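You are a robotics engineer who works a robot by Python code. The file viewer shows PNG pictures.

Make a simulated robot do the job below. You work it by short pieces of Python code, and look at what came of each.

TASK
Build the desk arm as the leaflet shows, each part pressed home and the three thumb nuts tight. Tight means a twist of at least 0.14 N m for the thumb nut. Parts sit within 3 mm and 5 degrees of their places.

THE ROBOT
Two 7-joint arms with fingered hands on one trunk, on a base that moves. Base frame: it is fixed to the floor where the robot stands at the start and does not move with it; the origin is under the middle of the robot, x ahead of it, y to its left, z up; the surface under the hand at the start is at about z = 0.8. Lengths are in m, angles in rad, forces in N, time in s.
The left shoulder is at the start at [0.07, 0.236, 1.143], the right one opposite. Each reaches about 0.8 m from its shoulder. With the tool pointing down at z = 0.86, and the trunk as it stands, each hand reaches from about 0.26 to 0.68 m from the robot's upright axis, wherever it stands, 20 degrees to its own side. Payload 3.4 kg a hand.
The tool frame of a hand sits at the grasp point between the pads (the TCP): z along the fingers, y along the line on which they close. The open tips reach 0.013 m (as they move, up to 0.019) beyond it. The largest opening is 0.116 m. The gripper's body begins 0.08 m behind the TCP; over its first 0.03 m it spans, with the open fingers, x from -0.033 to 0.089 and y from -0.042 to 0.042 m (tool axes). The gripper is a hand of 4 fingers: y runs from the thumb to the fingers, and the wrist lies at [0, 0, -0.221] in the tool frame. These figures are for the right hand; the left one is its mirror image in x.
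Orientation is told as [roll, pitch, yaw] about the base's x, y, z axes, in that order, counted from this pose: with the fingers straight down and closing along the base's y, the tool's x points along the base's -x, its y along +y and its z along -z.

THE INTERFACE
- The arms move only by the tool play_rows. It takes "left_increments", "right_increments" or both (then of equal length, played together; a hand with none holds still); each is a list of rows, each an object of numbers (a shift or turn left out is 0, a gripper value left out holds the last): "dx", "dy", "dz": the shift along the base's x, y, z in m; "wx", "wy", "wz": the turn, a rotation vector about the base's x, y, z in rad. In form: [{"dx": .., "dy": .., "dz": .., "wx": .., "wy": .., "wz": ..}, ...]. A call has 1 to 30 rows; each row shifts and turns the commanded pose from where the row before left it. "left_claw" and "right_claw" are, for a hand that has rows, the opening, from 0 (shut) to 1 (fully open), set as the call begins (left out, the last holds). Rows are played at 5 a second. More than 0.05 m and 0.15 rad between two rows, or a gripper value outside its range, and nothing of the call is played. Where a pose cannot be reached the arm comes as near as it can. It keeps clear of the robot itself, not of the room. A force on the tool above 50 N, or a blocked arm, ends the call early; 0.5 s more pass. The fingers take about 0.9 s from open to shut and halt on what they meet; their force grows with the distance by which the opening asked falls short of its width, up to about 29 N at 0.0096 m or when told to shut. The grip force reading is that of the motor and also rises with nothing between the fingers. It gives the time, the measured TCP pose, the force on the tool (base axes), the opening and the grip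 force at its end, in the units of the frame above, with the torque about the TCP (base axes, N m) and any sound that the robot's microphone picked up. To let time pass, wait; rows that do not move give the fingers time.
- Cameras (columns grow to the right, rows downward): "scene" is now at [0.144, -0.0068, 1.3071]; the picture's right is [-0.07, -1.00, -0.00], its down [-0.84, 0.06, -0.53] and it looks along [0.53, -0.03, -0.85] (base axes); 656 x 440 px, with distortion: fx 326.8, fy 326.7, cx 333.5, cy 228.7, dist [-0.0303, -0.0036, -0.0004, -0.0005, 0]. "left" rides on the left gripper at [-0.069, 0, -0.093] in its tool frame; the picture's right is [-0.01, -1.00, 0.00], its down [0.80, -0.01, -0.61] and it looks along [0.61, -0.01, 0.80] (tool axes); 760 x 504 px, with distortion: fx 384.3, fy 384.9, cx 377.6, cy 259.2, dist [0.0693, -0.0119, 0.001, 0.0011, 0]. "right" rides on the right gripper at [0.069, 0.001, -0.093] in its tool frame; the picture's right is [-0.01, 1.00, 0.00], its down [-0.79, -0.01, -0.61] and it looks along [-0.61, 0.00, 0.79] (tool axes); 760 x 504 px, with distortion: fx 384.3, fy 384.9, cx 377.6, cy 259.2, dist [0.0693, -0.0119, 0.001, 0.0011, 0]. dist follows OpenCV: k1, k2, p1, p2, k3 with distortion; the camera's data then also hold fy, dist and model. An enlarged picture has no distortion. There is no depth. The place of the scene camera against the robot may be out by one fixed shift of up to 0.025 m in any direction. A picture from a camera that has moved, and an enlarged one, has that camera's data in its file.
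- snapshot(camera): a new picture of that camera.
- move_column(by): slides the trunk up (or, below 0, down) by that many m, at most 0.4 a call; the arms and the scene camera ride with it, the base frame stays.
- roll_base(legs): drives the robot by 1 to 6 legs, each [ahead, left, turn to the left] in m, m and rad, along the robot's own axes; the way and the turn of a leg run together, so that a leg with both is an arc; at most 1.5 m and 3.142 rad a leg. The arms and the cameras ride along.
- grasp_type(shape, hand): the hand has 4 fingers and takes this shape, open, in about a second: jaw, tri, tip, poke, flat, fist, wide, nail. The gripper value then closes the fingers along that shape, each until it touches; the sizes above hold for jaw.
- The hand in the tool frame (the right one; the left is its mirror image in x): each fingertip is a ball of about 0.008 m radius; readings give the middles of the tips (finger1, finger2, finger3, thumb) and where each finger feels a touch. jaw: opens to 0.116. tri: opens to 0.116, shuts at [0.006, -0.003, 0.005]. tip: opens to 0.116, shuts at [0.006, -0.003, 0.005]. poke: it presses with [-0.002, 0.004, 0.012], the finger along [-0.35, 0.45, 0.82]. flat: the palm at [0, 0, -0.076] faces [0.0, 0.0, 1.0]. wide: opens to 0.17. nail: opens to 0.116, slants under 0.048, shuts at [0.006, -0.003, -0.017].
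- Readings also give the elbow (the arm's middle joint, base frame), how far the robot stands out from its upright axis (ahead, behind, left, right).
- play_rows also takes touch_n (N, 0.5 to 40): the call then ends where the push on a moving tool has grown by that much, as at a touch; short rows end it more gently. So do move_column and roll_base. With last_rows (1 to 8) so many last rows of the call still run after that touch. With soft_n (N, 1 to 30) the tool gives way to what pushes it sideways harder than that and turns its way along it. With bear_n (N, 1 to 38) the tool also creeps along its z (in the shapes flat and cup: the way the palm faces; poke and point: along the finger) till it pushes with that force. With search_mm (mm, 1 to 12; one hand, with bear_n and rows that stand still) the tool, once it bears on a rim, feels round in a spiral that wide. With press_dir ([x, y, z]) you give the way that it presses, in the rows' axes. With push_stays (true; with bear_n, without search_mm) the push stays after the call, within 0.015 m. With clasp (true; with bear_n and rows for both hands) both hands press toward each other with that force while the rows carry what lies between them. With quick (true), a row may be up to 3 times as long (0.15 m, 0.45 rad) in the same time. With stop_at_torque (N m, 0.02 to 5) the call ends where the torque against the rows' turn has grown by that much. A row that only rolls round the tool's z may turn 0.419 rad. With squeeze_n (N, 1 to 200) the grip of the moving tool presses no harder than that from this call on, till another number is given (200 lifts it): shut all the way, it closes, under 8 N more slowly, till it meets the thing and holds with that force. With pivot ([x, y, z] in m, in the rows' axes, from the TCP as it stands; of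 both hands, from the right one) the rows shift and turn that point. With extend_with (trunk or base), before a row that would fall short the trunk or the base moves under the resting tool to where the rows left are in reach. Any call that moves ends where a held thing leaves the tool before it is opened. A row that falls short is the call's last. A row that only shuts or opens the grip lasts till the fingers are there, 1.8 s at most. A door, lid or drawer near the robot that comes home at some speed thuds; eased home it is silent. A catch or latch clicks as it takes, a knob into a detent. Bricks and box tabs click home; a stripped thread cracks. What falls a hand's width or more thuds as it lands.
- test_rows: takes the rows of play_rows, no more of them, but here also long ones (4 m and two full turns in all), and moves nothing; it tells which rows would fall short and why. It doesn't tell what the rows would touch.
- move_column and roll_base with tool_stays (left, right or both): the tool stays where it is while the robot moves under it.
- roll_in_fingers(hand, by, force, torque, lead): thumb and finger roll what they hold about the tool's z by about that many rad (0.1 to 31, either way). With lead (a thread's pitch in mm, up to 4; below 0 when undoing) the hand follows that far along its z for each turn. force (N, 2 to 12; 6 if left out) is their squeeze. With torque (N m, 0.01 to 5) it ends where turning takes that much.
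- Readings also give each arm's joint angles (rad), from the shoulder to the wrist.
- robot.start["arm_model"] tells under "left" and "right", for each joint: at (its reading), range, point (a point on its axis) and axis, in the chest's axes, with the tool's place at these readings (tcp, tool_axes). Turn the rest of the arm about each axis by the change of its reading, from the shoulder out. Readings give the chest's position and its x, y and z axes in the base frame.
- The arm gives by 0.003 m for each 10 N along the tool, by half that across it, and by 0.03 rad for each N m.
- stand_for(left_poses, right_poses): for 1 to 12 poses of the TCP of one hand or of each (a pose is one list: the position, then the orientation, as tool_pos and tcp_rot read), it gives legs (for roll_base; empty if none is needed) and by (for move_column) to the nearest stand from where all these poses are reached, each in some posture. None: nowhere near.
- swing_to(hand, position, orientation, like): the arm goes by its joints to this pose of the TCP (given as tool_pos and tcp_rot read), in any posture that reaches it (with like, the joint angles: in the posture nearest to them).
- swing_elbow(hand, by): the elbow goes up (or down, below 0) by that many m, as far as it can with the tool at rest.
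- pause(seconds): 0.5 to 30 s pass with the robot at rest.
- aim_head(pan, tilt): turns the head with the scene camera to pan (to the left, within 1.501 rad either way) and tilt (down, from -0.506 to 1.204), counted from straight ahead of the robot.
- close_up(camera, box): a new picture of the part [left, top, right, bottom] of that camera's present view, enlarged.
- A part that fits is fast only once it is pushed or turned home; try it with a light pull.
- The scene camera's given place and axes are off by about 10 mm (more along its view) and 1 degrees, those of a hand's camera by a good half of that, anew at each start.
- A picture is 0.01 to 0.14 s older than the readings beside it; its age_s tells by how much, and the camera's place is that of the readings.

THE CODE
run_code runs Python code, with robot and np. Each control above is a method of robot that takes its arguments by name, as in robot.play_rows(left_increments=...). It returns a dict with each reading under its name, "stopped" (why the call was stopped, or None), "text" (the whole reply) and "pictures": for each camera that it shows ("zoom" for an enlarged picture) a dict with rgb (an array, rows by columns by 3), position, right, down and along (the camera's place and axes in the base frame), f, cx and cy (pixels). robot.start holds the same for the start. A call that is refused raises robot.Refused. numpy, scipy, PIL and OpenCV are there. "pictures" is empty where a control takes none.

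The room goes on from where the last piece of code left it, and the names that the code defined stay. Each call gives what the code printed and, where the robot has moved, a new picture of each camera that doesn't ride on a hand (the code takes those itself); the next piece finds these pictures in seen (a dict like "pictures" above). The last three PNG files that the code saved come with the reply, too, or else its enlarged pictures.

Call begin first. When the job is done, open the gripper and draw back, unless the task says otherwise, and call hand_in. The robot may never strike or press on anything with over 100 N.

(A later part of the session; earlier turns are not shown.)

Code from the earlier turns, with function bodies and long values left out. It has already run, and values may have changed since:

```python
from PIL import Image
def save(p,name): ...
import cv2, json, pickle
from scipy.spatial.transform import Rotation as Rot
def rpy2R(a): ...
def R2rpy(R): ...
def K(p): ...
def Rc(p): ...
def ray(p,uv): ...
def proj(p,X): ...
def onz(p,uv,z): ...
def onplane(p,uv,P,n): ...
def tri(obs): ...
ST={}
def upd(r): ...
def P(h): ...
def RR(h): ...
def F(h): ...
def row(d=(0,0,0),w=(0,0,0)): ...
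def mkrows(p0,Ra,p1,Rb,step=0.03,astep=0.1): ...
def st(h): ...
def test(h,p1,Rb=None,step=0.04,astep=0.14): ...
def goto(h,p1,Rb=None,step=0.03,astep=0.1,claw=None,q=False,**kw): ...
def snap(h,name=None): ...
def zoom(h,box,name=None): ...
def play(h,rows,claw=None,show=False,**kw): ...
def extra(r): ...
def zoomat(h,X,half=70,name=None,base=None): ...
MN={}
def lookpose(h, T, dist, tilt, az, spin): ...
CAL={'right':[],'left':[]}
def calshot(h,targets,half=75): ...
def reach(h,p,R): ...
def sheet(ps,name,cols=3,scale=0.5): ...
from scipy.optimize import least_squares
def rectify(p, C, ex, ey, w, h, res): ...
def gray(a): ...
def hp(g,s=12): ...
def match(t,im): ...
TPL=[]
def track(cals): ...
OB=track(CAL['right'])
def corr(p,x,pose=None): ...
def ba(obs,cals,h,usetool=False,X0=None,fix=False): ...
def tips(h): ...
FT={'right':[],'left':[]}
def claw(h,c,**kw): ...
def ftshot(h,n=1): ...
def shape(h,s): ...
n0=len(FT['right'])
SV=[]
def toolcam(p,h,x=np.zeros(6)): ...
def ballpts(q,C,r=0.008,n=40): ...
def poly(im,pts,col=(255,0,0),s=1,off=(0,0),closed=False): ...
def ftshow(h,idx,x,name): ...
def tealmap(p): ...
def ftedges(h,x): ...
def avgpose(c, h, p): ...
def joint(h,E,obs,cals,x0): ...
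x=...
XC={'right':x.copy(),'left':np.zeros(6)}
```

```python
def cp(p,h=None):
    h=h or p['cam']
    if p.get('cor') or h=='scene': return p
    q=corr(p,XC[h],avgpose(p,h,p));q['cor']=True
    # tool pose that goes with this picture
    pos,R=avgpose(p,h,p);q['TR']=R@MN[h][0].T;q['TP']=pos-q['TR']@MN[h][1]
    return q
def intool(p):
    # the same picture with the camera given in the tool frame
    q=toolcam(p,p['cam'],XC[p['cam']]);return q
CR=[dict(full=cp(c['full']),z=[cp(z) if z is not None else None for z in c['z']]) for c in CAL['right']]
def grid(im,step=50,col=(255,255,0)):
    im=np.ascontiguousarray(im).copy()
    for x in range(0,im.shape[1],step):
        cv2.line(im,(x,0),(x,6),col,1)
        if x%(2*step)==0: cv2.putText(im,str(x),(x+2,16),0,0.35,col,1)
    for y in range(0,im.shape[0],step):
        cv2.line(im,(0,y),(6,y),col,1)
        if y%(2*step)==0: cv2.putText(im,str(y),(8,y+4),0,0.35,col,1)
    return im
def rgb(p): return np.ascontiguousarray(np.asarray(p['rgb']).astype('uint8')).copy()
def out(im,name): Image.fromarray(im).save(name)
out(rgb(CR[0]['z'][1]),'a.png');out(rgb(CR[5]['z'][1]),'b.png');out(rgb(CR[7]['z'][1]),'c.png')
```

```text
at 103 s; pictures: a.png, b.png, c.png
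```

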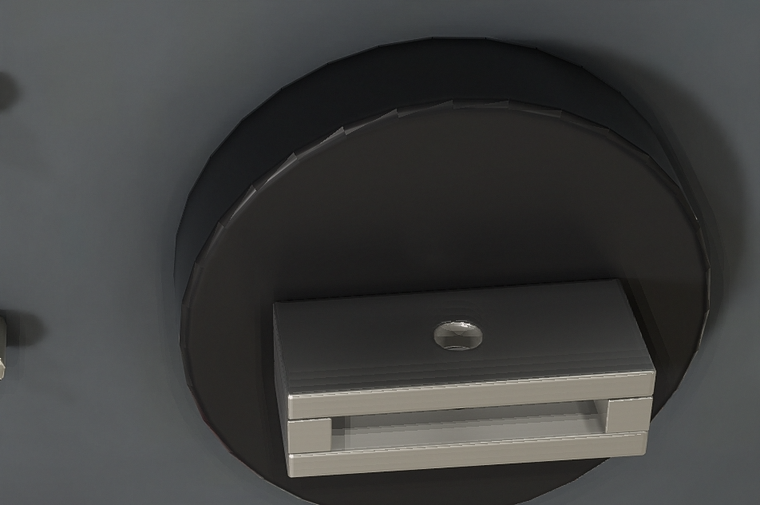

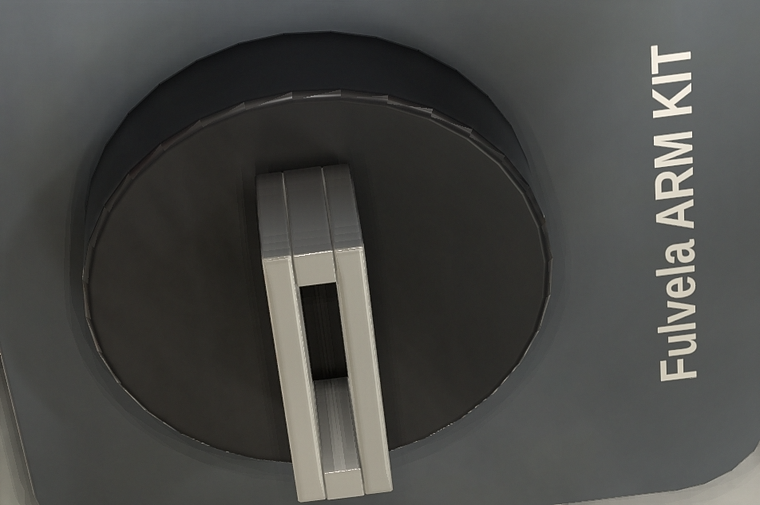

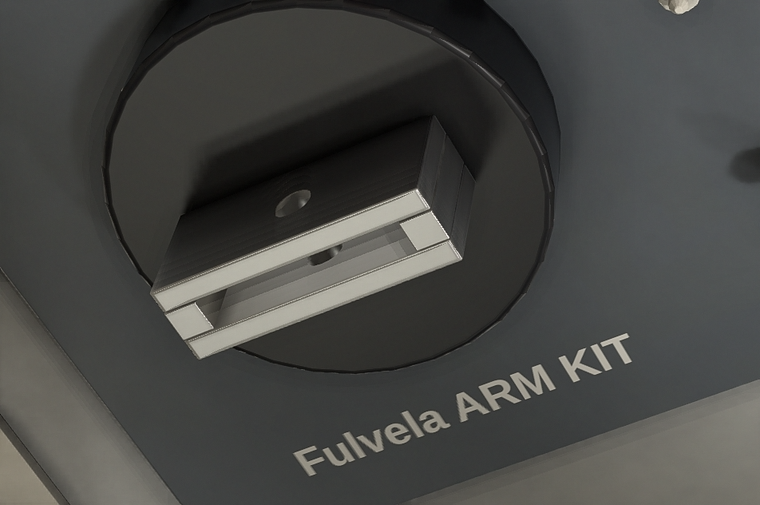

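```python
a,b,c=CR[0]['z'][1],CR[5]['z'][1],CR[7]['z'][1]
for nm,o in dict(FR=[(a,(288,394)),(b,(363,247)),(c,(463,260))],FL=[(a,(656,371)),(b,(393,491)),(c,(197,360))],BR=[(a,(288,477)),(b,(261,258)),(c,(417,188))],BL=[(a,(645,454)),(b,(298,502)),(c,(151,291))],
   sFR=[(a,(331,418)),(b,(336,282))],sFL=[(a,(608,399)),(b,(360,469))],sBR=[(a,(331,450)),(b,(299,286))],sBL=[(a,(604,433)),(b,(325,473))],botFR=[(a,(273,302)),(b,(349,165)),(c,(476,181))]).items():
    print(nm,*tri(o))
def T4(R,p):
    M=np.eye(4);M[:3,:3]=R;M[:3,3]=p;return M
def ap(M,X): return np.asarray(X,float)@M[:3,:3].T+M[:3,3]
def dT(x): return T4(Rot.from_rotvec(x[3:6]).as_matrix(),x[:3])
inv=np.linalg.inv
def seg(a,b,n=None,m=0.12):
    a=np.array(a,float);b=np.array(b,float);L=np.linalg.norm(b-a);n=n or max(3,min(14,int(L/0.002)))
    t=np.linspace(m,1-m,n)[:,None];return np.hstack([a+(b-a)*t,np.tile((b-a)/L,(n,1))])
def loop(pts,n=None): return np.vstack([seg(pts[i],pts[(i+1)%len(pts)],n) for i in range(len(pts))])
def rect(x0,x1,y0,y1,z,n=None): return loop([(x0,y0,z),(x1,y0,z),(x1,y1,z),(x0,y1,z)],n)
def arc(cx,cy,z,r,a0=0,a1=2*np.pi,n=24):
    t=np.linspace(a0,a1,n,endpoint=False)+(a1-a0)/n/2
    return np.c_[cx+r*np.cos(t),cy+r*np.sin(t),np.full(n,z),-np.sin(t),np.cos(t),np.zeros(n)]
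def fingermask(p):
    a=cv2.GaussianBlur(rgb(p).astype('float32'),(0,0),1.5);r,g,b=a[...,0],a[...,1],a[...,2]
    m=((g>1.3*r+2)&(b>1.25*r+2)&(b>0.8*g)&(b<1.2*g)).astype('uint8')
    return cv2.dilate(cv2.morphologyEx(m,cv2.MORPH_OPEN,np.ones((5,5),'uint8')),np.ones((9,9),'uint8'))
def edges(p,M,pts,rng,thr=1.0):
    if '_g' not in p:
        p['_g']=cv2.GaussianBlur(np.sqrt(rgb(p).astype('float32')+8)*16,(0,0),0.9);p['_m']=fingermask(p)
    X=ap(M,pts[:,:3]);D=pts[:,3:6]@M[:3,:3].T
    u=np.atleast_2d(proj(p,X));t=np.atleast_2d(proj(p,X+D*1e-4))-u;t/=np.linalg.norm(t,axis=1)[:,None]+1e-12;n=np.c_[-t[:,1],t[:,0]]
    dep=np.mean((X-p['position'])@p['along']);px=max(2.5,rng*p['f']/dep)
    s=np.arange(-px,px+0.01,0.5);acc=0
    for k in(-3,-1.5,0,1.5,3):
        q=u[:,None]+n[:,None]*s[None,:,None]+k*t[:,None]
        acc=acc+cv2.remap(p['_g'],q[...,0].astype('float32'),q[...,1].astype('float32'),cv2.INTER_LINEAR,borderMode=cv2.BORDER_REPLICATE)/5
    g=np.linalg.norm(np.gradient(acc,axis=1),axis=2)*2
    i=(g*np.exp(-0.5*(s/px)**2)).argmax(1);ar=np.arange(len(u));ii=np.clip(i,1,len(s)-2)
    den=g[ar,ii-1]-2*g[ar,ii]+g[ar,ii+1];off=np.clip(0.5*(g[ar,ii-1]-g[ar,ii+1])/np.where(den<-1e-9,den,-1e9),-1,1)
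    e=u+n*(s[ii]+off*0.5)[:,None];H,W=p['_m'].shape
    ok=(i==ii)&(g[ar,ii]>thr)&(e[:,0]>3)&(e[:,0]<W-4)&(e[:,1]>3)&(e[:,1]<H-4)
    ok&=p['_m'][np.clip(e[:,1],0,H-1).astype(int),np.clip(e[:,0],0,W-1).astype(int)]==0
    return e,n,ok,dep/p['f']
def fit(views,M,model,par=None,free=(0,1,2,3,4,5),rngs=(0.0015,0.0008,0.0004),psd=None,shift=0.0,quiet=False,thr=1.0):
    # views: pictures; model(par,p,M)->points; free: pose parts in the part's own axes; shift: sd of a free shift for each view
    par=np.array([] if par is None else par,float);free=list(free);nf=len(free);npar=len(par);M0=M.copy()
    x=np.r_[np.zeros(nf),par,np.zeros(3*len(views) if shift else 0)]
    def un(x):
        d=np.zeros(6);d[free]=x[:nf];Mx=M0@dT(d)
        Ms=[T4(np.eye(3),x[nf+npar+3*i:nf+npar+3*i+3])@Mx if shift else Mx for i in range(len(views))]
        return Mx,x[nf:nf+npar],Ms
    for rng in rngs:
        Mx,pr,Ms=un(x);E=[edges(p,Mi,model(pr,p,M0),rng,thr) for p,Mi in zip(views,Ms)]
        def res(x):
            Mx,pr,Ms=un(x);o=[]
            for p,Mi,(e,n,ok,sc) in zip(views,Ms,E):
                u=np.atleast_2d(proj(p,ap(Mi,model(pr,p,M0)[:,:3])));o.append((((u-e)*n).sum(1)*sc)[ok]/(rng*0.25))
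            if shift: o.append(x[nf+npar:]/shift)
            if psd is not None: o.append(x[:nf]/np.array(psd)[free])
            return np.concatenate(o)
        s=least_squares(res,x,x_scale=np.r_[np.where(np.array(free)<3,0.001,0.02),np.full(len(x)-nf,0.001)],loss='cauchy',max_nfev=25);x=s.x
    Mx,pr,Ms=un(x);ne=sum(e[2].sum() for e in E)
    if not quiet: print('fit n',ne,'of',sum(len(e[2]) for e in E),'med mm %.3f'%(np.median(np.abs(s.fun[:ne]))*rng*250),'d',x[:nf],'par mm',pr*1000)
    fit.Ms=Ms
    return Mx,pr
def over(p,M,pts,col=(255,0,255),im=None):
    im=rgb(p) if im is None else im
    for u in np.atleast_2d(proj(p,ap(M,pts[:,:3]))):
        if np.all(np.abs(u)<5000): cv2.circle(im,tuple(int(v) for v in np.round(u*16)),18,col,-1,cv2.LINE_AA,4)
    return im
def tile(ims,name,cols=2,scale=1.0):
    sheet([dict(rgb=i) for i in ims],name,cols,scale)
def Rz(a): return Rot.from_euler('z',a).as_matrix()
def Ry(a): return Rot.from_euler('y',a).as_matrix()
def Rx(a): return Rot.from_euler('x',a).as_matrix()
def showM(M,nm=''): print(nm,M[:3,3],'euler',Rot.from_matrix(M[:3,:3]).as_euler('xyz'))
def m_sock(pr,p,M):
    a,b,c,d=pr
    return np.vstack([rect(-a,a,-b,b,0,10),rect(-c,c,-d,d,0,8)])
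MS,pr=fit([c['z'][1] for c in CR],T4(Rz(0.06),[0.441,-0.1005,0.85]),m_sock,[0.0085,0.026,0.0033,0.0198],free=(0,1,2,5),rngs=(0.002,0.001,0.0005),shift=0.0005)
showM(MS);tile([over(c['z'][1],Mi,m_sock(pr,0,0)) for c,Mi in zip(CR,fit.Ms)],'a.png',3,0.6)
```

```text
FR [ 0.449  -0.1177  0.853 ] [0.0007 0.0001 0.0006]
FL [ 0.4447 -0.0642  0.8529] [0.0007 0.0003 0.0009]
BR [ 0.4654 -0.1165  0.8529] [0.0008 0.0001 0.0008]
BL [ 0.4611 -0.063   0.8526] [0.0006 0.0001 0.0005]
sFR [ 0.4533 -0.1115  0.8533] [0.0003 0.0003]
sFL [ 0.45   -0.0708  0.8532] [0.0005 0.0005]
sBR [ 0.4594 -0.1111  0.8534] [0.0002 0.0002]
sBL [ 0.4561 -0.0705  0.8536] [0.0003 0.0003]
botFR [ 0.4492 -0.1177  0.8298] [0.0009 0.0004 0.0006]
fit n 243 of 648 med mm 0.051 d [-0.0004  0.0011 -0.0001  0.025 ] par mm [ 8.2385 25.5336  4.2706 19.1969]
 [ 0.4406 -0.0994  0.8499] euler [0.    0.    0.085]
at 103 s; pictures: a.png
```

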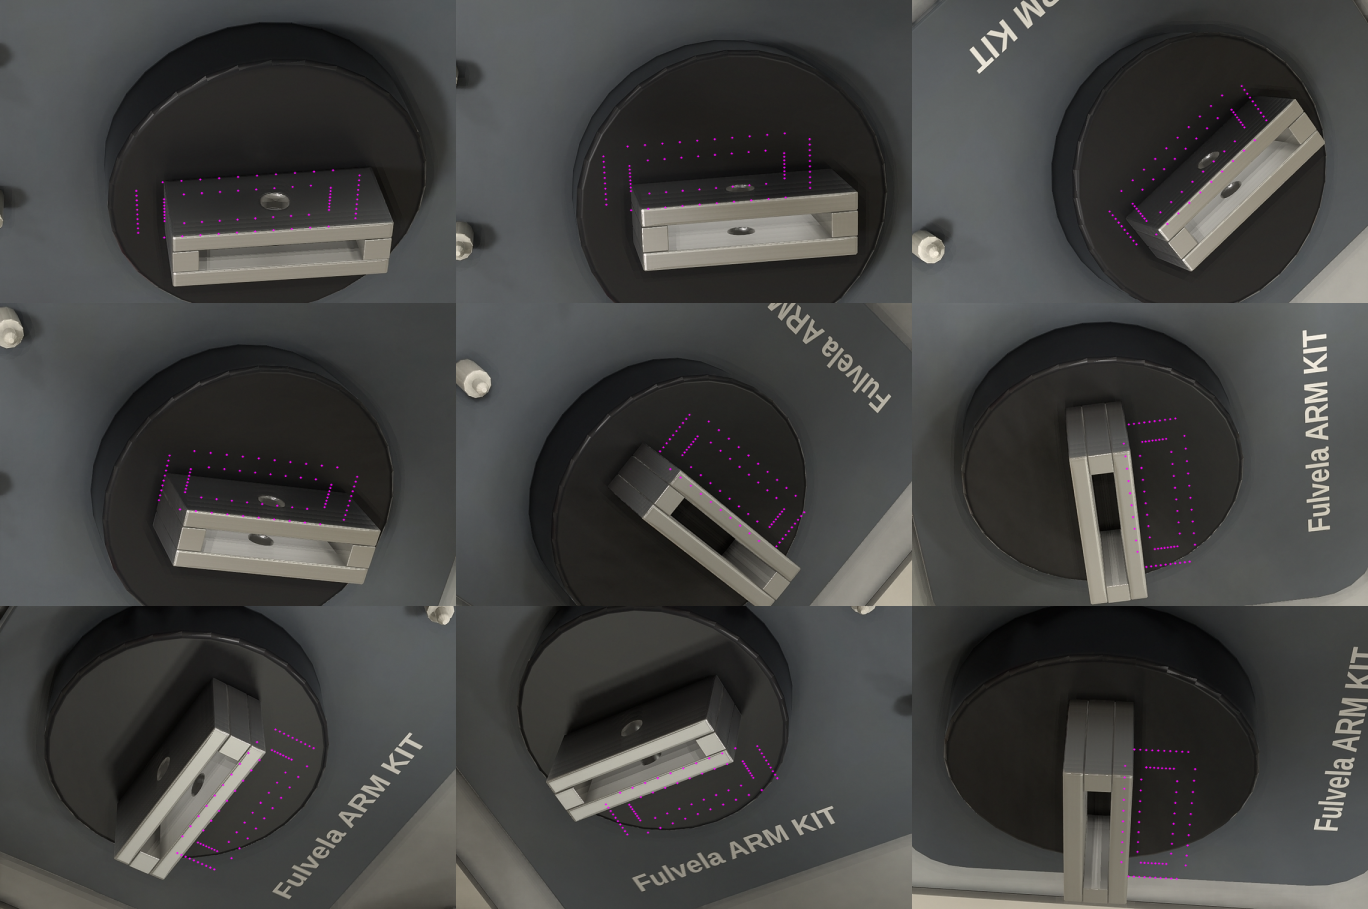

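```python
MS,pr=fit([c['z'][1] for c in CR],T4(Rz(0.08),[0.455,-0.0904,0.853]),m_sock,[0.0082,0.0268,0.0031,0.0204],free=(0,1,2,5),rngs=(0.0015,0.0008,0.0004),shift=0.0005)
PSOCK=pr.copy()
showM(MS);tile([over(c['z'][1],Mi,m_sock(pr,0,0)) for c,Mi in zip(CR,fit.Ms)][:6],'a.png',3,0.6)
a=CR[0]['z'][1]
X=onplane(a,(458,335),ap(fit.Ms[0],[-pr[0],0,0]),MS[:3,0]);print('hole',ap(inv(fit.Ms[0]),X))
for uv in[(433,336),(483,334),(458,321),(458,350),(273,302),(620,279)]: print(ap(inv(fit.Ms[0]),onplane(a,uv,ap(fit.Ms[0],[-pr[0],0,0]),MS[:3,0])))
tile([rgb(CR[i]['z'][3]) for i in(0,7)],'b.png',1)
tile([rgb(CR[i]['z'][3]) for i in(2,8)],'c.png',1)
```

```text
fit n 634 of 648 med mm 0.043 d [-0.0002  0.0002  0.      0.0044] par mm [ 8.2066 26.8814  3.4059 20.4606]
 [ 0.4548 -0.0902  0.853 ] euler [0.     0.     0.0844]
hole [-0.0082  0.0001 -0.0114]
[-0.0082 -0.0037 -0.0116]
[-0.0082  0.0038 -0.0112]
[-0.0082  0.0006 -0.0149]
[-0.0082 -0.0005 -0.0078]
[-0.0082 -0.0269 -0.023 ]
[-0.0082  0.0269 -0.0227]
at 103 s; pictures: a.png, b.png, c.png
```

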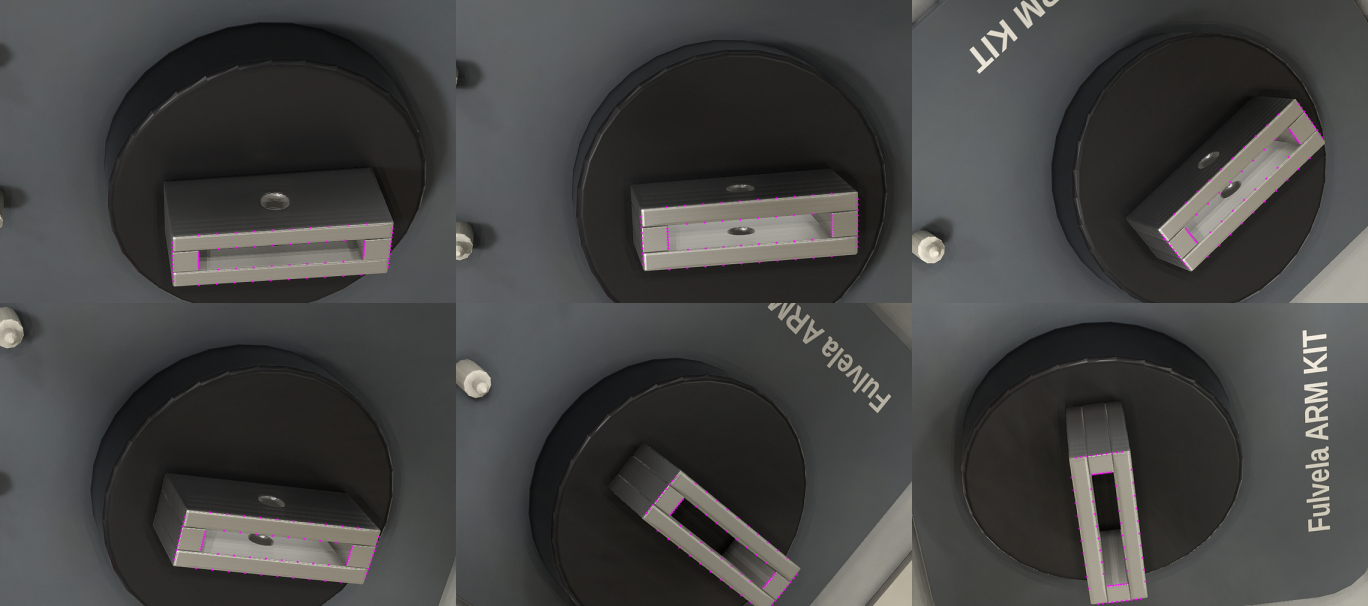

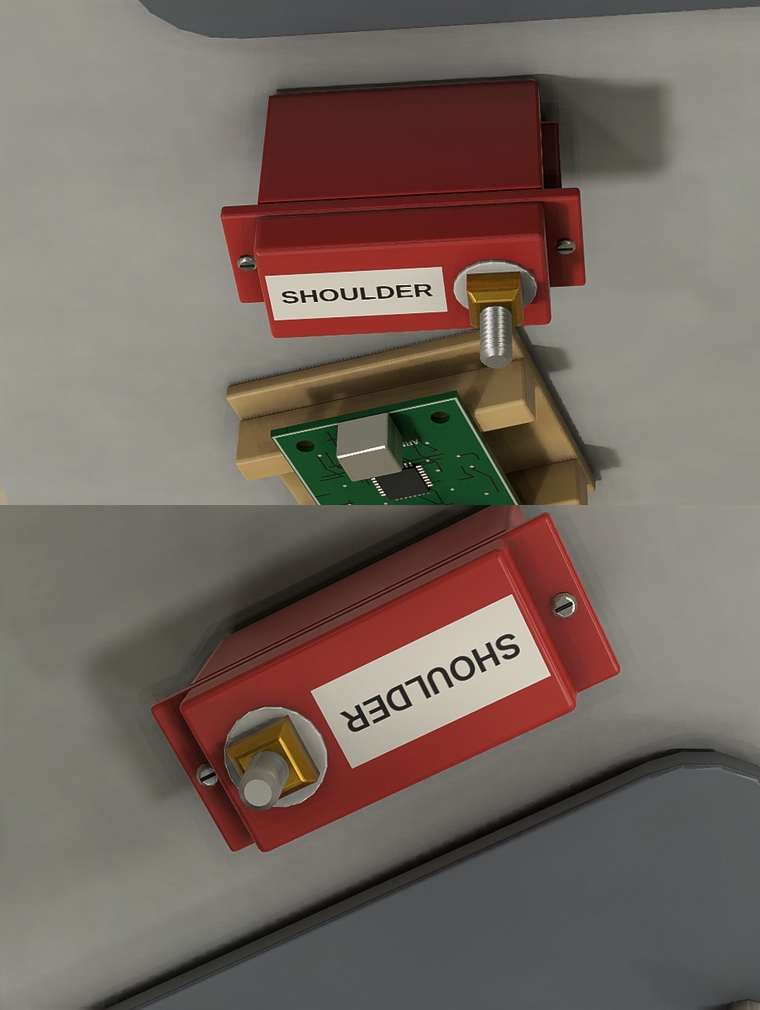

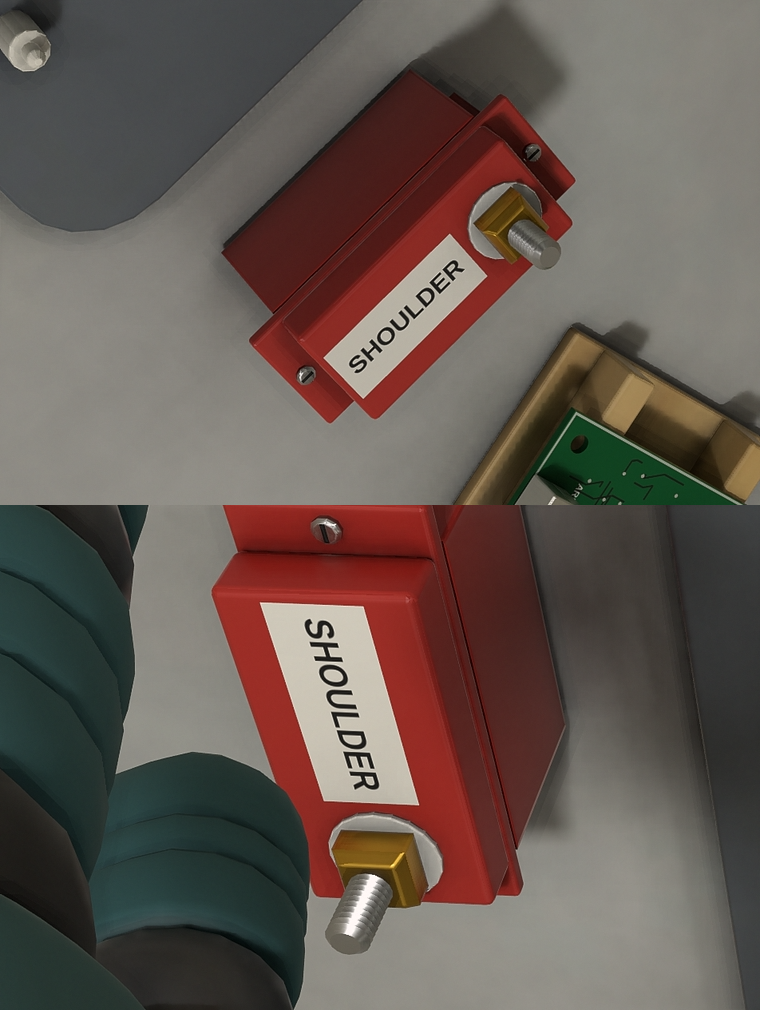

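```python
a,b,c,d=[CR[i]['z'][3] for i in(0,7,2,8)]
def m_label(pr,p,M): return rect(-pr[0],pr[0],-pr[1],pr[1],0,8)
L=[tri([(a,u),(b,v)])[0] for u,v in[((266,276),(549,171)),((442,267),(353,263)),((445,311),(311,185)),((271,320),(512,90))]];print(np.array(L))
Ml,pr=fit([c_['z'][3] for c_ in CR],T4(Rz(np.pi/2+0.07),np.mean(L,0)),m_label,[0.0155,0.0055],free=(0,1,2,5),shift=0.0005);showM(Ml)
def shifted(p,d):
    q=dict(p);q['position']=np.array(p['position'])-d;return q
sh=[Mi[:3,3]-Ml[:3,3] for Mi in fit.Ms]
a,b,c,d=[shifted(CR[i]['z'][3],sh[i]) for i in(0,7,2,8)]
for nm,o in dict(stud=[(a,(496,357)),(b,(258,289)),(c,(546,257)),(d,(347,436))],
 f1=[(a,(222,211)),(b,(620,166)),(c,(250,342))],f2=[(a,(240,302)),(b,(547,10)),(c,(331,423))],f3=[(a,(579,192)),(b,(234,346)),(c,(503,97))],f4=[(a,(585,285)),(b,(152,202)),(c,(575,181))],
 t1=[(a,(259,251)),(b,(576,202)),(c,(300,342))],t2=[(a,(272,337)),(b,(501,46)),(c,(377,419))],t3=[(a,(547,235)),(b,(263,346)),(c,(502,142))],t4=[(a,(551,322)),(b,(180,196)),(c,(573,222))],
 b1=[(a,(270,96)),(c,(222,252))],b2=[(a,(538,81)),(c,(412,70)),(d,(568,218))],
 sq1=[(a,(468,273)),(c,(475,222))],sq2=[(a,(519,271)),(c,(510,187)),(b,(262,307))][:2]).items():
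    X,e=tri(o);print(nm,ap(inv(Ml),X)*1000,e*1000)
MRL=Ml;RV=[shifted(CR[i]['z'][3],sh[i]) for i in range(9)]
```

```text
[[ 0.5558 -0.1893  0.8418]
 [ 0.5534 -0.1567  0.8418]
 [ 0.5664 -0.1559  0.8417]
 [ 0.5686 -0.1889  0.842 ]]
fit n 288 of 288 med mm 0.008 d [ 0.0005  0.     -0.0003  0.0071] par mm [16.5309  6.533 ]
 [ 0.561  -0.1722  0.8415] euler [0.     0.     1.6479]
stud [25.9336  0.2766 16.3636] [0.2979 0.2811 0.4246 0.085 ]
f1 [-24.6821  12.8641 -10.5653] [0.1301 0.0808 0.0653]
f2 [-24.7135 -12.6794  -9.4913] [0.1643 0.0781 0.2395]
f3 [ 42.6653  12.8441 -10.4269] [0.2212 0.1195 0.3014]
f4 [ 42.6199 -12.9397  -9.8976] [0.1996 0.1629 0.0785]
t1 [-17.3714  12.3637  -0.7042] [0.6535 0.4625 0.3873]
t2 [-17.5906 -12.4465  -0.5148] [0.218  0.1574 0.3696]
t3 [35.7937 12.3644 -1.1024] [0.6972 0.3376 0.4877]
t4 [ 35.7417 -13.1921  -1.7738] [0.2167 0.3352 0.2195]
b1 [-17.8182  12.6622 -40.1544] [0.0413 0.0413]
b2 [ 35.9469  12.7311 -40.2624] [0.0887 0.4585 0.5459]
sq1 [21.4163  4.4189  0.174 ] [0.0976 0.0976]
sq2 [30.8163  4.6656  0.4468] [0.0053 0.0053]
at 103 s; pictures: none, as the robot has not moved
```

```python
def settle(s=0.6): return upd(robot.pause(seconds=s))
def look(h,targets=(),half=65):
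    settle();b=cp(snap(h));zs=[]
    for X in targets:
        u,v=proj(b,X)
        hf=half if np.isscalar(half) else half[len(zs)]
        zs.append(cp(zoomat(h,X,hf,base=b)) if(0<u<760 and 0<v<504) else None)
    return b,zs
claw('right',1)
TG2=[[0.30,-0.045,0.83],[0.245,-0.095,0.81],[0.24,-0.195,0.83]]
V2=[]
for T,args in[([0.26,-0.14,0.81],(0.27,0.75,np.pi/2,1.57)),([0.27,-0.13,0.81],(0.28,0.6,np.pi*0.75,2.3)),([0.27,-0.13,0.81],(0.28,0.75,np.pi*0.93,2.9))]:
    p,R=lookpose('right',T,*args);t=test('right',p,R)['text'];print(p,R2rpy(R),t[:150])
    if t.startswith('every'):
        goto('right',p,R,astep=0.14);V2.append(look('right',TG2))
sheet([v[0] for v in V2],'a.png');sheet([z for v in V2 for z in v[1]],'b.png',3,0.6)
```

```text
[ 0.2595 -0.2457  0.9217] [ 0.0009 -0.099   1.5788] right hand would fall short: row 8, 9, 10 (row 8: joint 4 at its end (1 is at the shoulder); short by 0.02 m and 0.087 rad; the last pose is in reach 
[ 0.3357 -0.1964  0.9445] [0.028  0.0513 2.3277] every row is in reach
right fingertips at the last pose, as now bent (base frame): [[0.301, -0.255, 0.942], [0.275, -0.228, 0.941], [0.37, -0.138, 0.9
right t 107.2 pos [ 0.337  -0.197   0.9454] rpy [0.034 0.053 2.33 ] F [ 0.4 -0.7  0. ] M [0.0, 0.03, 0.03] w 0.116 gf 0.2 stopped None
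[ 0.3797 -0.155   0.929 ] [ 0.0114 -0.099   2.9175] every row is in reach
right fingertips at the last pose, as now bent (base frame): [[0.382, -0.223, 0.922], [0.345, -0.214, 0.926], [0.375, -0.085, 0.
right t 109.6 pos [ 0.3785 -0.1542  0.929 ] rpy [ 0.012 -0.098  2.914] F [-0.1  0.5  0.3] M [0.0, 0.0, 0.01] w 0.116 gf 0.1 stopped None
at 110 s; pictures: scene, a.png, b.png
```

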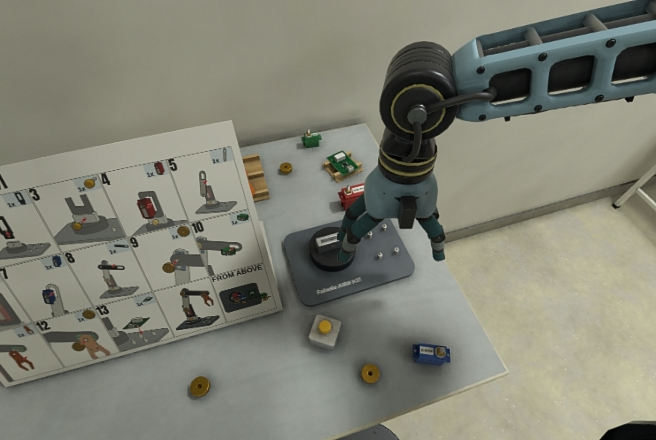

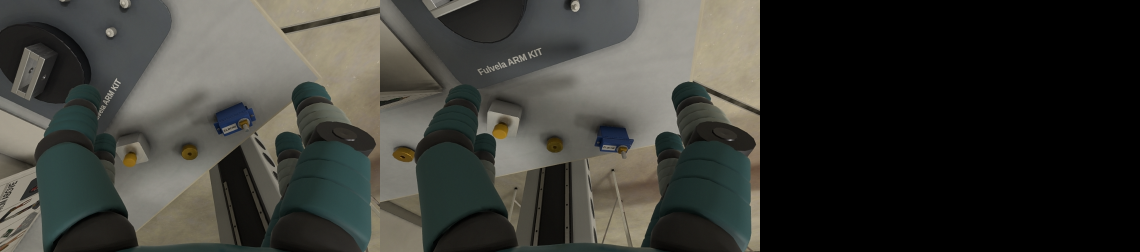

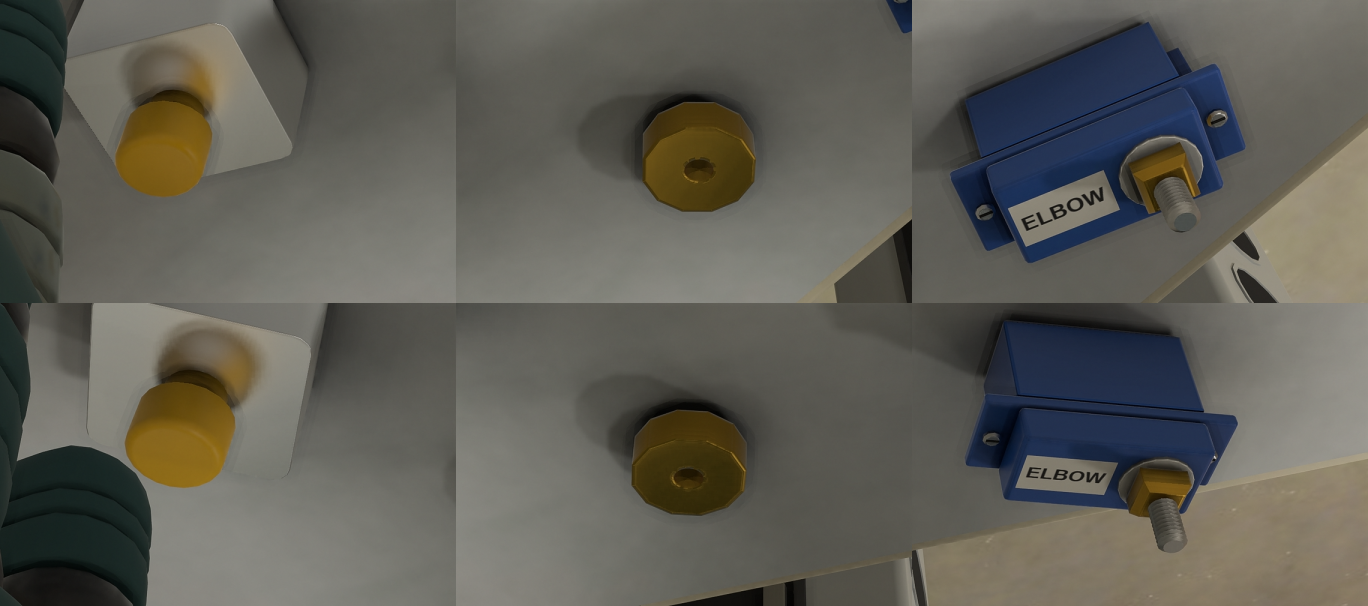

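```python
goto('right',[0.38,-0.25,1.05],rpy2R([0,0,2.4]))
goto('right',[0.36,-0.38,1.12],rpy2R([0,0,1.57]))
for p,a in[([0.36,0.33,1.16],[0,0.35,0.5]),([0.36,0.15,1.16],[0,0.3,0.2])]:
    t=test('left',p,rpy2R(a))['text'];print(t[:150])
goto('left',[0.36,0.33,1.16],rpy2R([0,0.3,0.5]));settle();C1=snap('left','a.png')
goto('left',[0.40,0.15,1.16],rpy2R([0,0.2,0.2]));settle();C2=snap('left','b.png')
```

```text
right t 111.9 pos [ 0.381  -0.2482  1.0511] rpy [-0.001 -0.006  2.404] F [0.4 0.  0.6] M [0.02, -0.03, -0.01] w 0.116 gf 0.0 stopped None
right t 114.4 pos [ 0.3609 -0.3812  1.1204] rpy [-0.001  0.001  1.565] F [ 0.5 -0.5  0.2] M [0.01, -0.03, 0.01] w 0.116 gf 0.2 stopped None
every row is in reach
left fingertips at the last pose, as now bent (base frame): [[0.343, 0.395, 1.149], [0.311, 0.378, 1.162], [0.375, 0.262, 1.161]
every row is in reach
left fingertips at the last pose, as now bent (base frame): [[0.363, 0.217, 1.15], [0.328, 0.21, 1.161], [0.354, 0.081, 1.16], [
left t 116.9 pos [0.3606 0.331  1.1596] rpy [0.002 0.297 0.503] F [-0.2  0.5 -0.7] M [0.01, -0.01, -0.03] w 0.116 gf 0.0 stopped None
left t 119.6 pos [0.3988 0.1457 1.1609] rpy [0.001 0.201 0.203] F [-0.7  0.7  0. ] M [0.0, 0.02, 0.0] w 0.116 gf 0.1 stopped None
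at 120 s; pictures: scene, a.png, b.png
```

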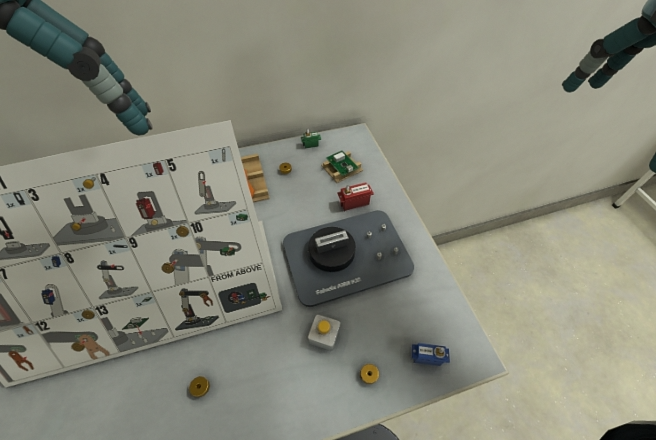

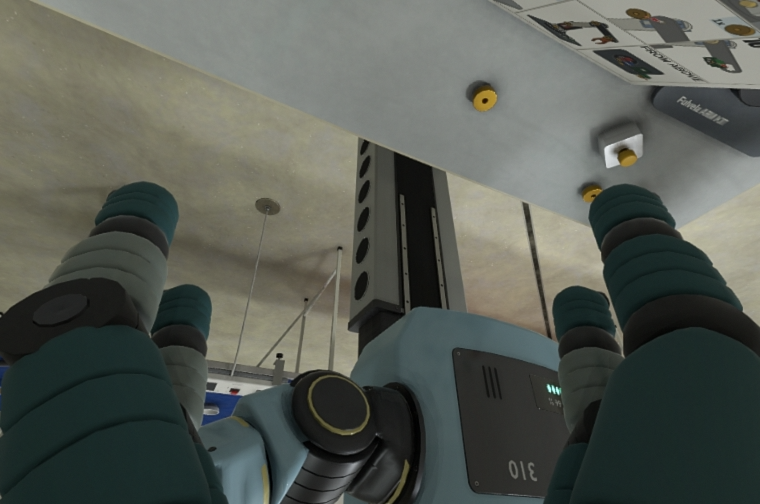

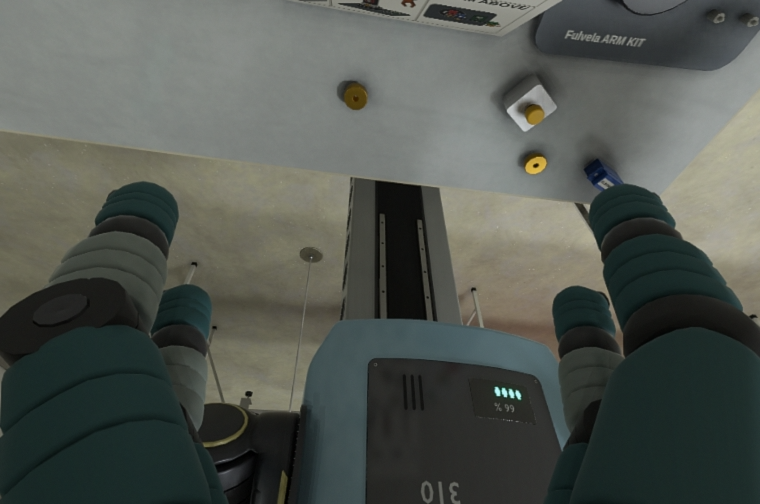

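```python
print('rail end',tri([(C1,(402,195)),(C2,(382,214))]),tri([(C1,(433,208)),(C2,(420,221))]))
print('panel corner',tri([(C1,(459,353)),(C2,(376,364))]))
print('chest low',onplane(C2,(430,322),[0.08,0,0],[1,0,0]))
print('table edge',onz(C2,(0,131),0.8),onz(C2,(400,182),0.8),onz(C2,(645,205),0.8))
print(ST['robot x, y, heading'],ST['chest position'],ST['left_elbow'],ST['left_joint angles'],ST['right_joint angles'])
AM=robot.start['arm_model']
def fk(h,q,chest=None):
    m=AM[h];M=np.eye(4);pts=[]
    for i in range(7):
        a=np.array(m['axis'][i]);a=a/np.linalg.norm(a);p=np.array(m['point'][i]);R=Rot.from_rotvec(a*(q[i]-m['at'][i])).as_matrix()
        pts.append(ap(M,p));M=M@T4(R,p-R@p)
    A=np.array(m['tool_axes']).T;u,_,vt=np.linalg.svd(A)
    C=chestT() if chest is None else chest
    return C@M@T4(u@vt,m['tcp']),ap(C,np.array(pts))
def chestT(): 
    u,_,vt=np.linalg.svd(np.array(ST['chest axes']).T);return T4(u@vt,ST['chest position'])
def Q(h): return np.array(ST[h+'_joint angles'])
for h in('left','right'):
    M,pts=fk(h,Q(h));print(M[:3,3]-P(h),R2rpy(M[:3,:3])-ST[h+'_tcp_rot'],pts[3],ST[h+'_elbow'])
def ik(h,p,R,chest=None,q0=None,n=1,seed=0):
    rg=np.array(AM[h]['range']);rs=np.random.RandomState(seed);sols=[]
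    for k in range(n):
        qi=np.clip(Q(h) if q0 is None else q0,rg[:,0]+1e-3,rg[:,1]-1e-3) if k==0 else rs.uniform(rg[:,0],rg[:,1])
        def res(q):
            M,_=fk(h,q,chest);return np.r_[(M[:3,3]-p)*100,Rot.from_matrix(M[:3,:3]@R.T).as_rotvec()*20,(q-qi)*0.01]
        s=least_squares(res,qi,bounds=(rg[:,0],rg[:,1]),max_nfev=40)
        if np.linalg.norm(s.fun[:6])<0.1: sols.append((s.x,fk(h,s.x,chest)[1],np.minimum(s.x-rg[:,0],rg[:,1]-s.x).min()))
    return sols
```

```text
rail end (array([-0.0564,  0.0379,  0.6288]), array([0.0003, 0.0003])) (array([-0.0613, -0.0481,  0.6247]), array([0.0014, 0.0014]))
panel corner (array([0.1164, 0.086 , 1.0566]), array([0., 0.]))
chest low [0.08   0.0075 0.9737]
table edge [0.1257 0.5548 0.8   ] [0.1594 0.0614 0.8   ] [ 0.1906 -0.2977  0.8   ]
[-0.0044, -0.003, 0.006] [0.0041, -0.0017, 1.144] [0.2268, 0.3659, 1.3251] [2.489, 0.588, -2.046, 1.585, -0.665, 1.775, -0.49] [-0.312, 1.768, 0.852, 1.923, -1.189, 1.99, 0.552]
[-0.      0.0005  0.0012] [ 0.0016 -0.0007 -0.    ] [0.2284 0.3656 1.3283] [0.2268, 0.3659, 1.3251]
[-0.0015 -0.0013  0.001 ] [-0.0027  0.0012 -0.002 ] [ 0.1121 -0.501   1.2094] [0.1125, -0.5024, 1.2099]
at 120 s; pictures: none, as the robot has not moved
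```

```python
def t2(k,u,v): 
    u=(np.array(u)-[456*k,0])/0.6;v=(np.array(v)-[456*k,303])/0.6
    return tri([(V2[0][1][k],u),(V2[1][1][k],v)])
print('pin top',t2(0,(160,164),(177,453)),'holder',t2(0,(222,24),(90,440)))
print('nut top',t2(1,(699,169),(688,478)))
print('blue stud',t2(2,(1183,220),(1172,544)))
LB=np.array([t2(2,u,v)[0] for u,v in[((1008,209),(1027,455)),((1105,170),(1117,463)),((1120,209),(1105,494)),((1026,247),(1016,487))]]);print(LB)
tile([rgb(V2[0][1][1]),rgb(V2[1][1][1])],'a.png',1);tile([rgb(V2[0][1][0]),rgb(V2[1][1][0])],'b.png',1);tile([rgb(V2[0][1][2]),rgb(V2[1][1][2])],'c.png',1)
```

```text
pin top (array([ 0.3132, -0.0449,  0.8429]), array([0., 0.])) holder (array([ 0.3149, -0.0424,  0.8236]), array([0.0207, 0.0207]))
nut top (array([ 0.2398, -0.0946,  0.8125]), array([0.0002, 0.0002]))
blue stud (array([ 0.2393, -0.196 ,  0.8538]), array([0.0001, 0.0001]))
[[ 0.2538 -0.1714  0.8373]
 [ 0.2463 -0.189   0.8367]
 [ 0.238  -0.1857  0.8375]
 [ 0.2447 -0.1679  0.8375]]
at 120 s; pictures: a.png, b.png, c.png
```

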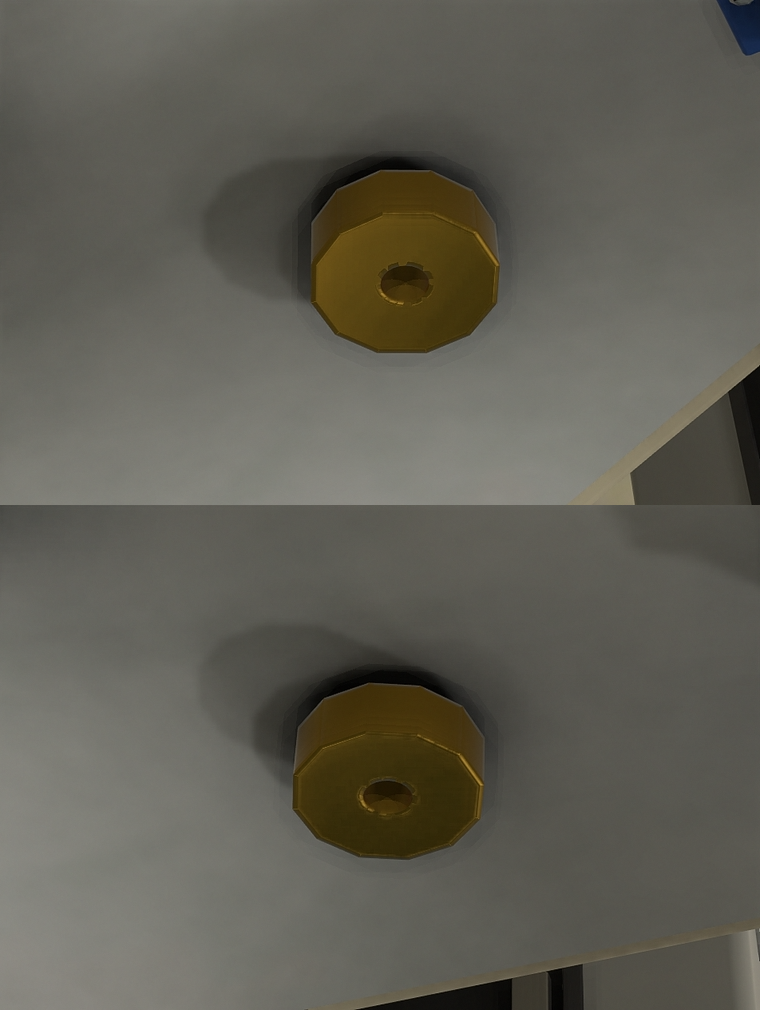

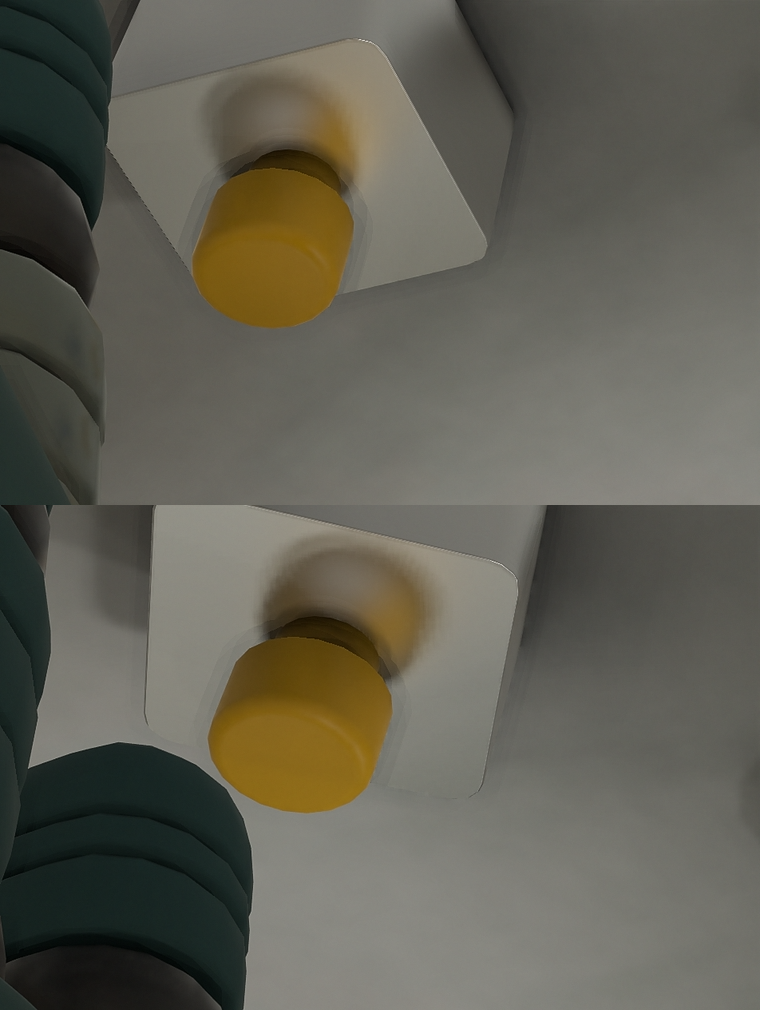

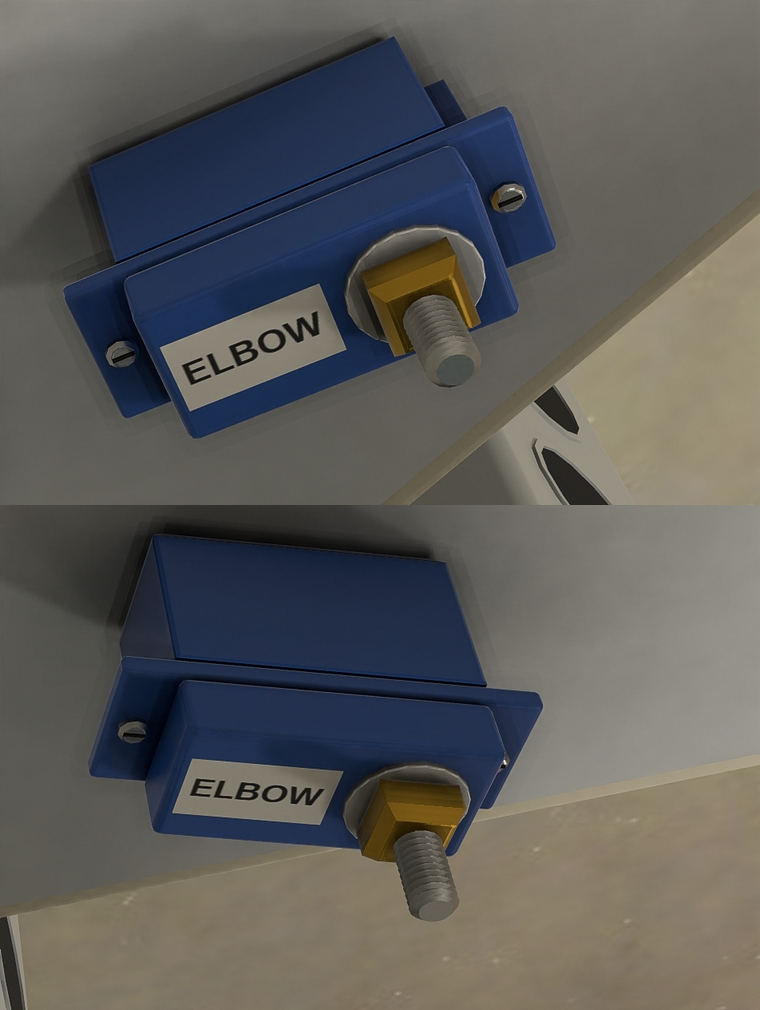

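```python
a,b=V2[0][1][1],V2[1][1][1]
def poly12(r,z,ph=0): return [(r*np.cos(ph+k*np.pi/6),r*np.sin(ph+k*np.pi/6),z) for k in range(12)]
C=np.array([0.2398,-0.0946,0.8125])
for uv in[(311,264),(500,263),(497,301),(430,352),(377,351)]:
    X=onz(a,uv,0.812);print(np.linalg.norm((X-C)[:2]),np.degrees(np.arctan2(*(X-C)[1::-1])))
print('bottom',tri([(a,(382,171)),(b,(324,191))]),tri([(a,(433,171)),(b,(369,179))]), 'hole',np.linalg.norm(onz(a,(378,284),0.8125)-onz(a,(434,284),0.8125)))
a,b=V2[0][1][0],V2[1][1][0]
print('pin dia',np.linalg.norm(onz(a,(194,257),0.841)-onz(a,(343,279),0.841)),np.linalg.norm(onz(b,(209,229),0.841)-onz(b,(377,256),0.841)))
print('holder',tri([(a,(487,257)),(b,(479,289))]),tri([(a,(371,41)),(b,(513,69))]))
def m_cyl(pr,p,M):
    r,h=pr;v=ap(inv(M),p['position']);a0=np.arctan2(v[1],v[0])
    return np.vstack([arc(0,0,-0.001,r,a0+np.pi/2+0.2,a0+1.5*np.pi-0.2,14),arc(0,0,-h,r,a0-np.pi/2+0.3,a0+np.pi/2-0.3,14)]+[seg((r*np.cos(a0+s),r*np.sin(a0+s),-0.002),(r*np.cos(a0+s),r*np.sin(a0+s),-h),5) for s in(1.52,-1.52)])
MPIN,pr=fit([a,b],T4(np.eye(3),[0.3132,-0.0449,0.8429]),m_cyl,[0.008,0.011],free=(0,1,2),shift=0.0005);showM(MPIN)
tile([over(p,Mi,m_cyl(pr,p,MPIN)) for p,Mi in zip([a,b],fit.Ms)],'a.png',2,0.8)
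a,b=V2[0][1][2],V2[1][1][2]
Ml,pr=fit([a,b],T4(Rz(np.arctan2(-0.0177,-0.0071)),LB.mean(0)),m_label,[0.0095,0.0047],free=(0,1,2,5),shift=0.0005);showM(Ml);MBL=Ml
a,b=[shifted(p,Mi[:3,3]-Ml[:3,3]) for p,Mi in zip([a,b],fit.Ms)]
for nm,o in dict(stud=[(455,370),(435,405)],f1=[(66,292),(122,156)],f2=[(125,417),(90,269)],f3=[(510,111),(541,194)],t1=[(132,322),(184,222)],t2=[(194,437),(155,326)],t3=[(474,184),(505,247)],b1=[(90,167),(155,32)],b2=[(395,39),(445,58)],sq1=[(364,275),(382,276)],sq2=[(447,239),(458,281)],sq3=[(367,291),(375,298)]).items():
    X,e=tri([(a,o[0]),(b,o[1])]);print(nm,ap(inv(Ml),X)*1000,e*1000)
```

```text
0.013416760511007908 28.231468746149698
0.013539247953814454 -124.59292031072228
0.013597686438975175 -154.56647538690257
0.014013466026606105 147.87995343322754
0.01372144624535581 116.20142702655009
bottom (array([ 0.2352, -0.0847,  0.7814]), array([0.0044, 0.0044])) (array([ 0.2253, -0.0868,  0.772 ]), array([0.0024, 0.0024])) hole 0.007801010563909747
pin dia 0.018100545467211227 0.018170693284880413
holder (array([ 0.2878, -0.0517,  0.8267]), array([0.0006, 0.0006])) (array([ 0.3191, -0.0701,  0.8257]), array([0.0001, 0.0001]))
fit n 76 of 76 med mm 0.038 d [0.0003 0.0003 0.0013] par mm [ 8.8483 10.8088]
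 [ 0.3135 -0.0446  0.8442] euler [0. 0. 0.]
fit n 64 of 64 med mm 0.003 d [-0.0001  0.0002  0.0001  0.0112] par mm [9.502  5.0062]
 [ 0.2459 -0.1784  0.8374] euler [ 0.      0.     -1.9411]
stud [18.9496 -0.0769 16.7107] [0.0702 0.0702]
f1 [-17.6011   8.9012 -11.8397] [0.0345 0.0345]
f2 [-17.6505  -9.8341  -9.9526] [0.0088 0.0088]
f3 [ 36.0012   9.2333 -11.1736] [0.0859 0.0859]
t1 [-11.1563   8.5633  -1.5597] [0.047 0.047]
t2 [-10.3832  -9.4065  -0.7342] [0.0496 0.0496]
t3 [28.9026  8.7535 -1.5198] [0.2856 0.2856]
b1 [-10.6659   9.8527 -34.7784] [0.0292 0.0292]
b2 [ 29.0819   9.3457 -35.5018] [0.1275 0.1275]
sq1 [14.384   4.325   0.6813] [0.1339 0.1339]
sq2 [23.9948  4.5595  0.6081] [0.0836 0.0836]
sq3 [13.771   3.0577  2.675 ] [0.3528 0.3528]
at 120 s; pictures: a.png
```

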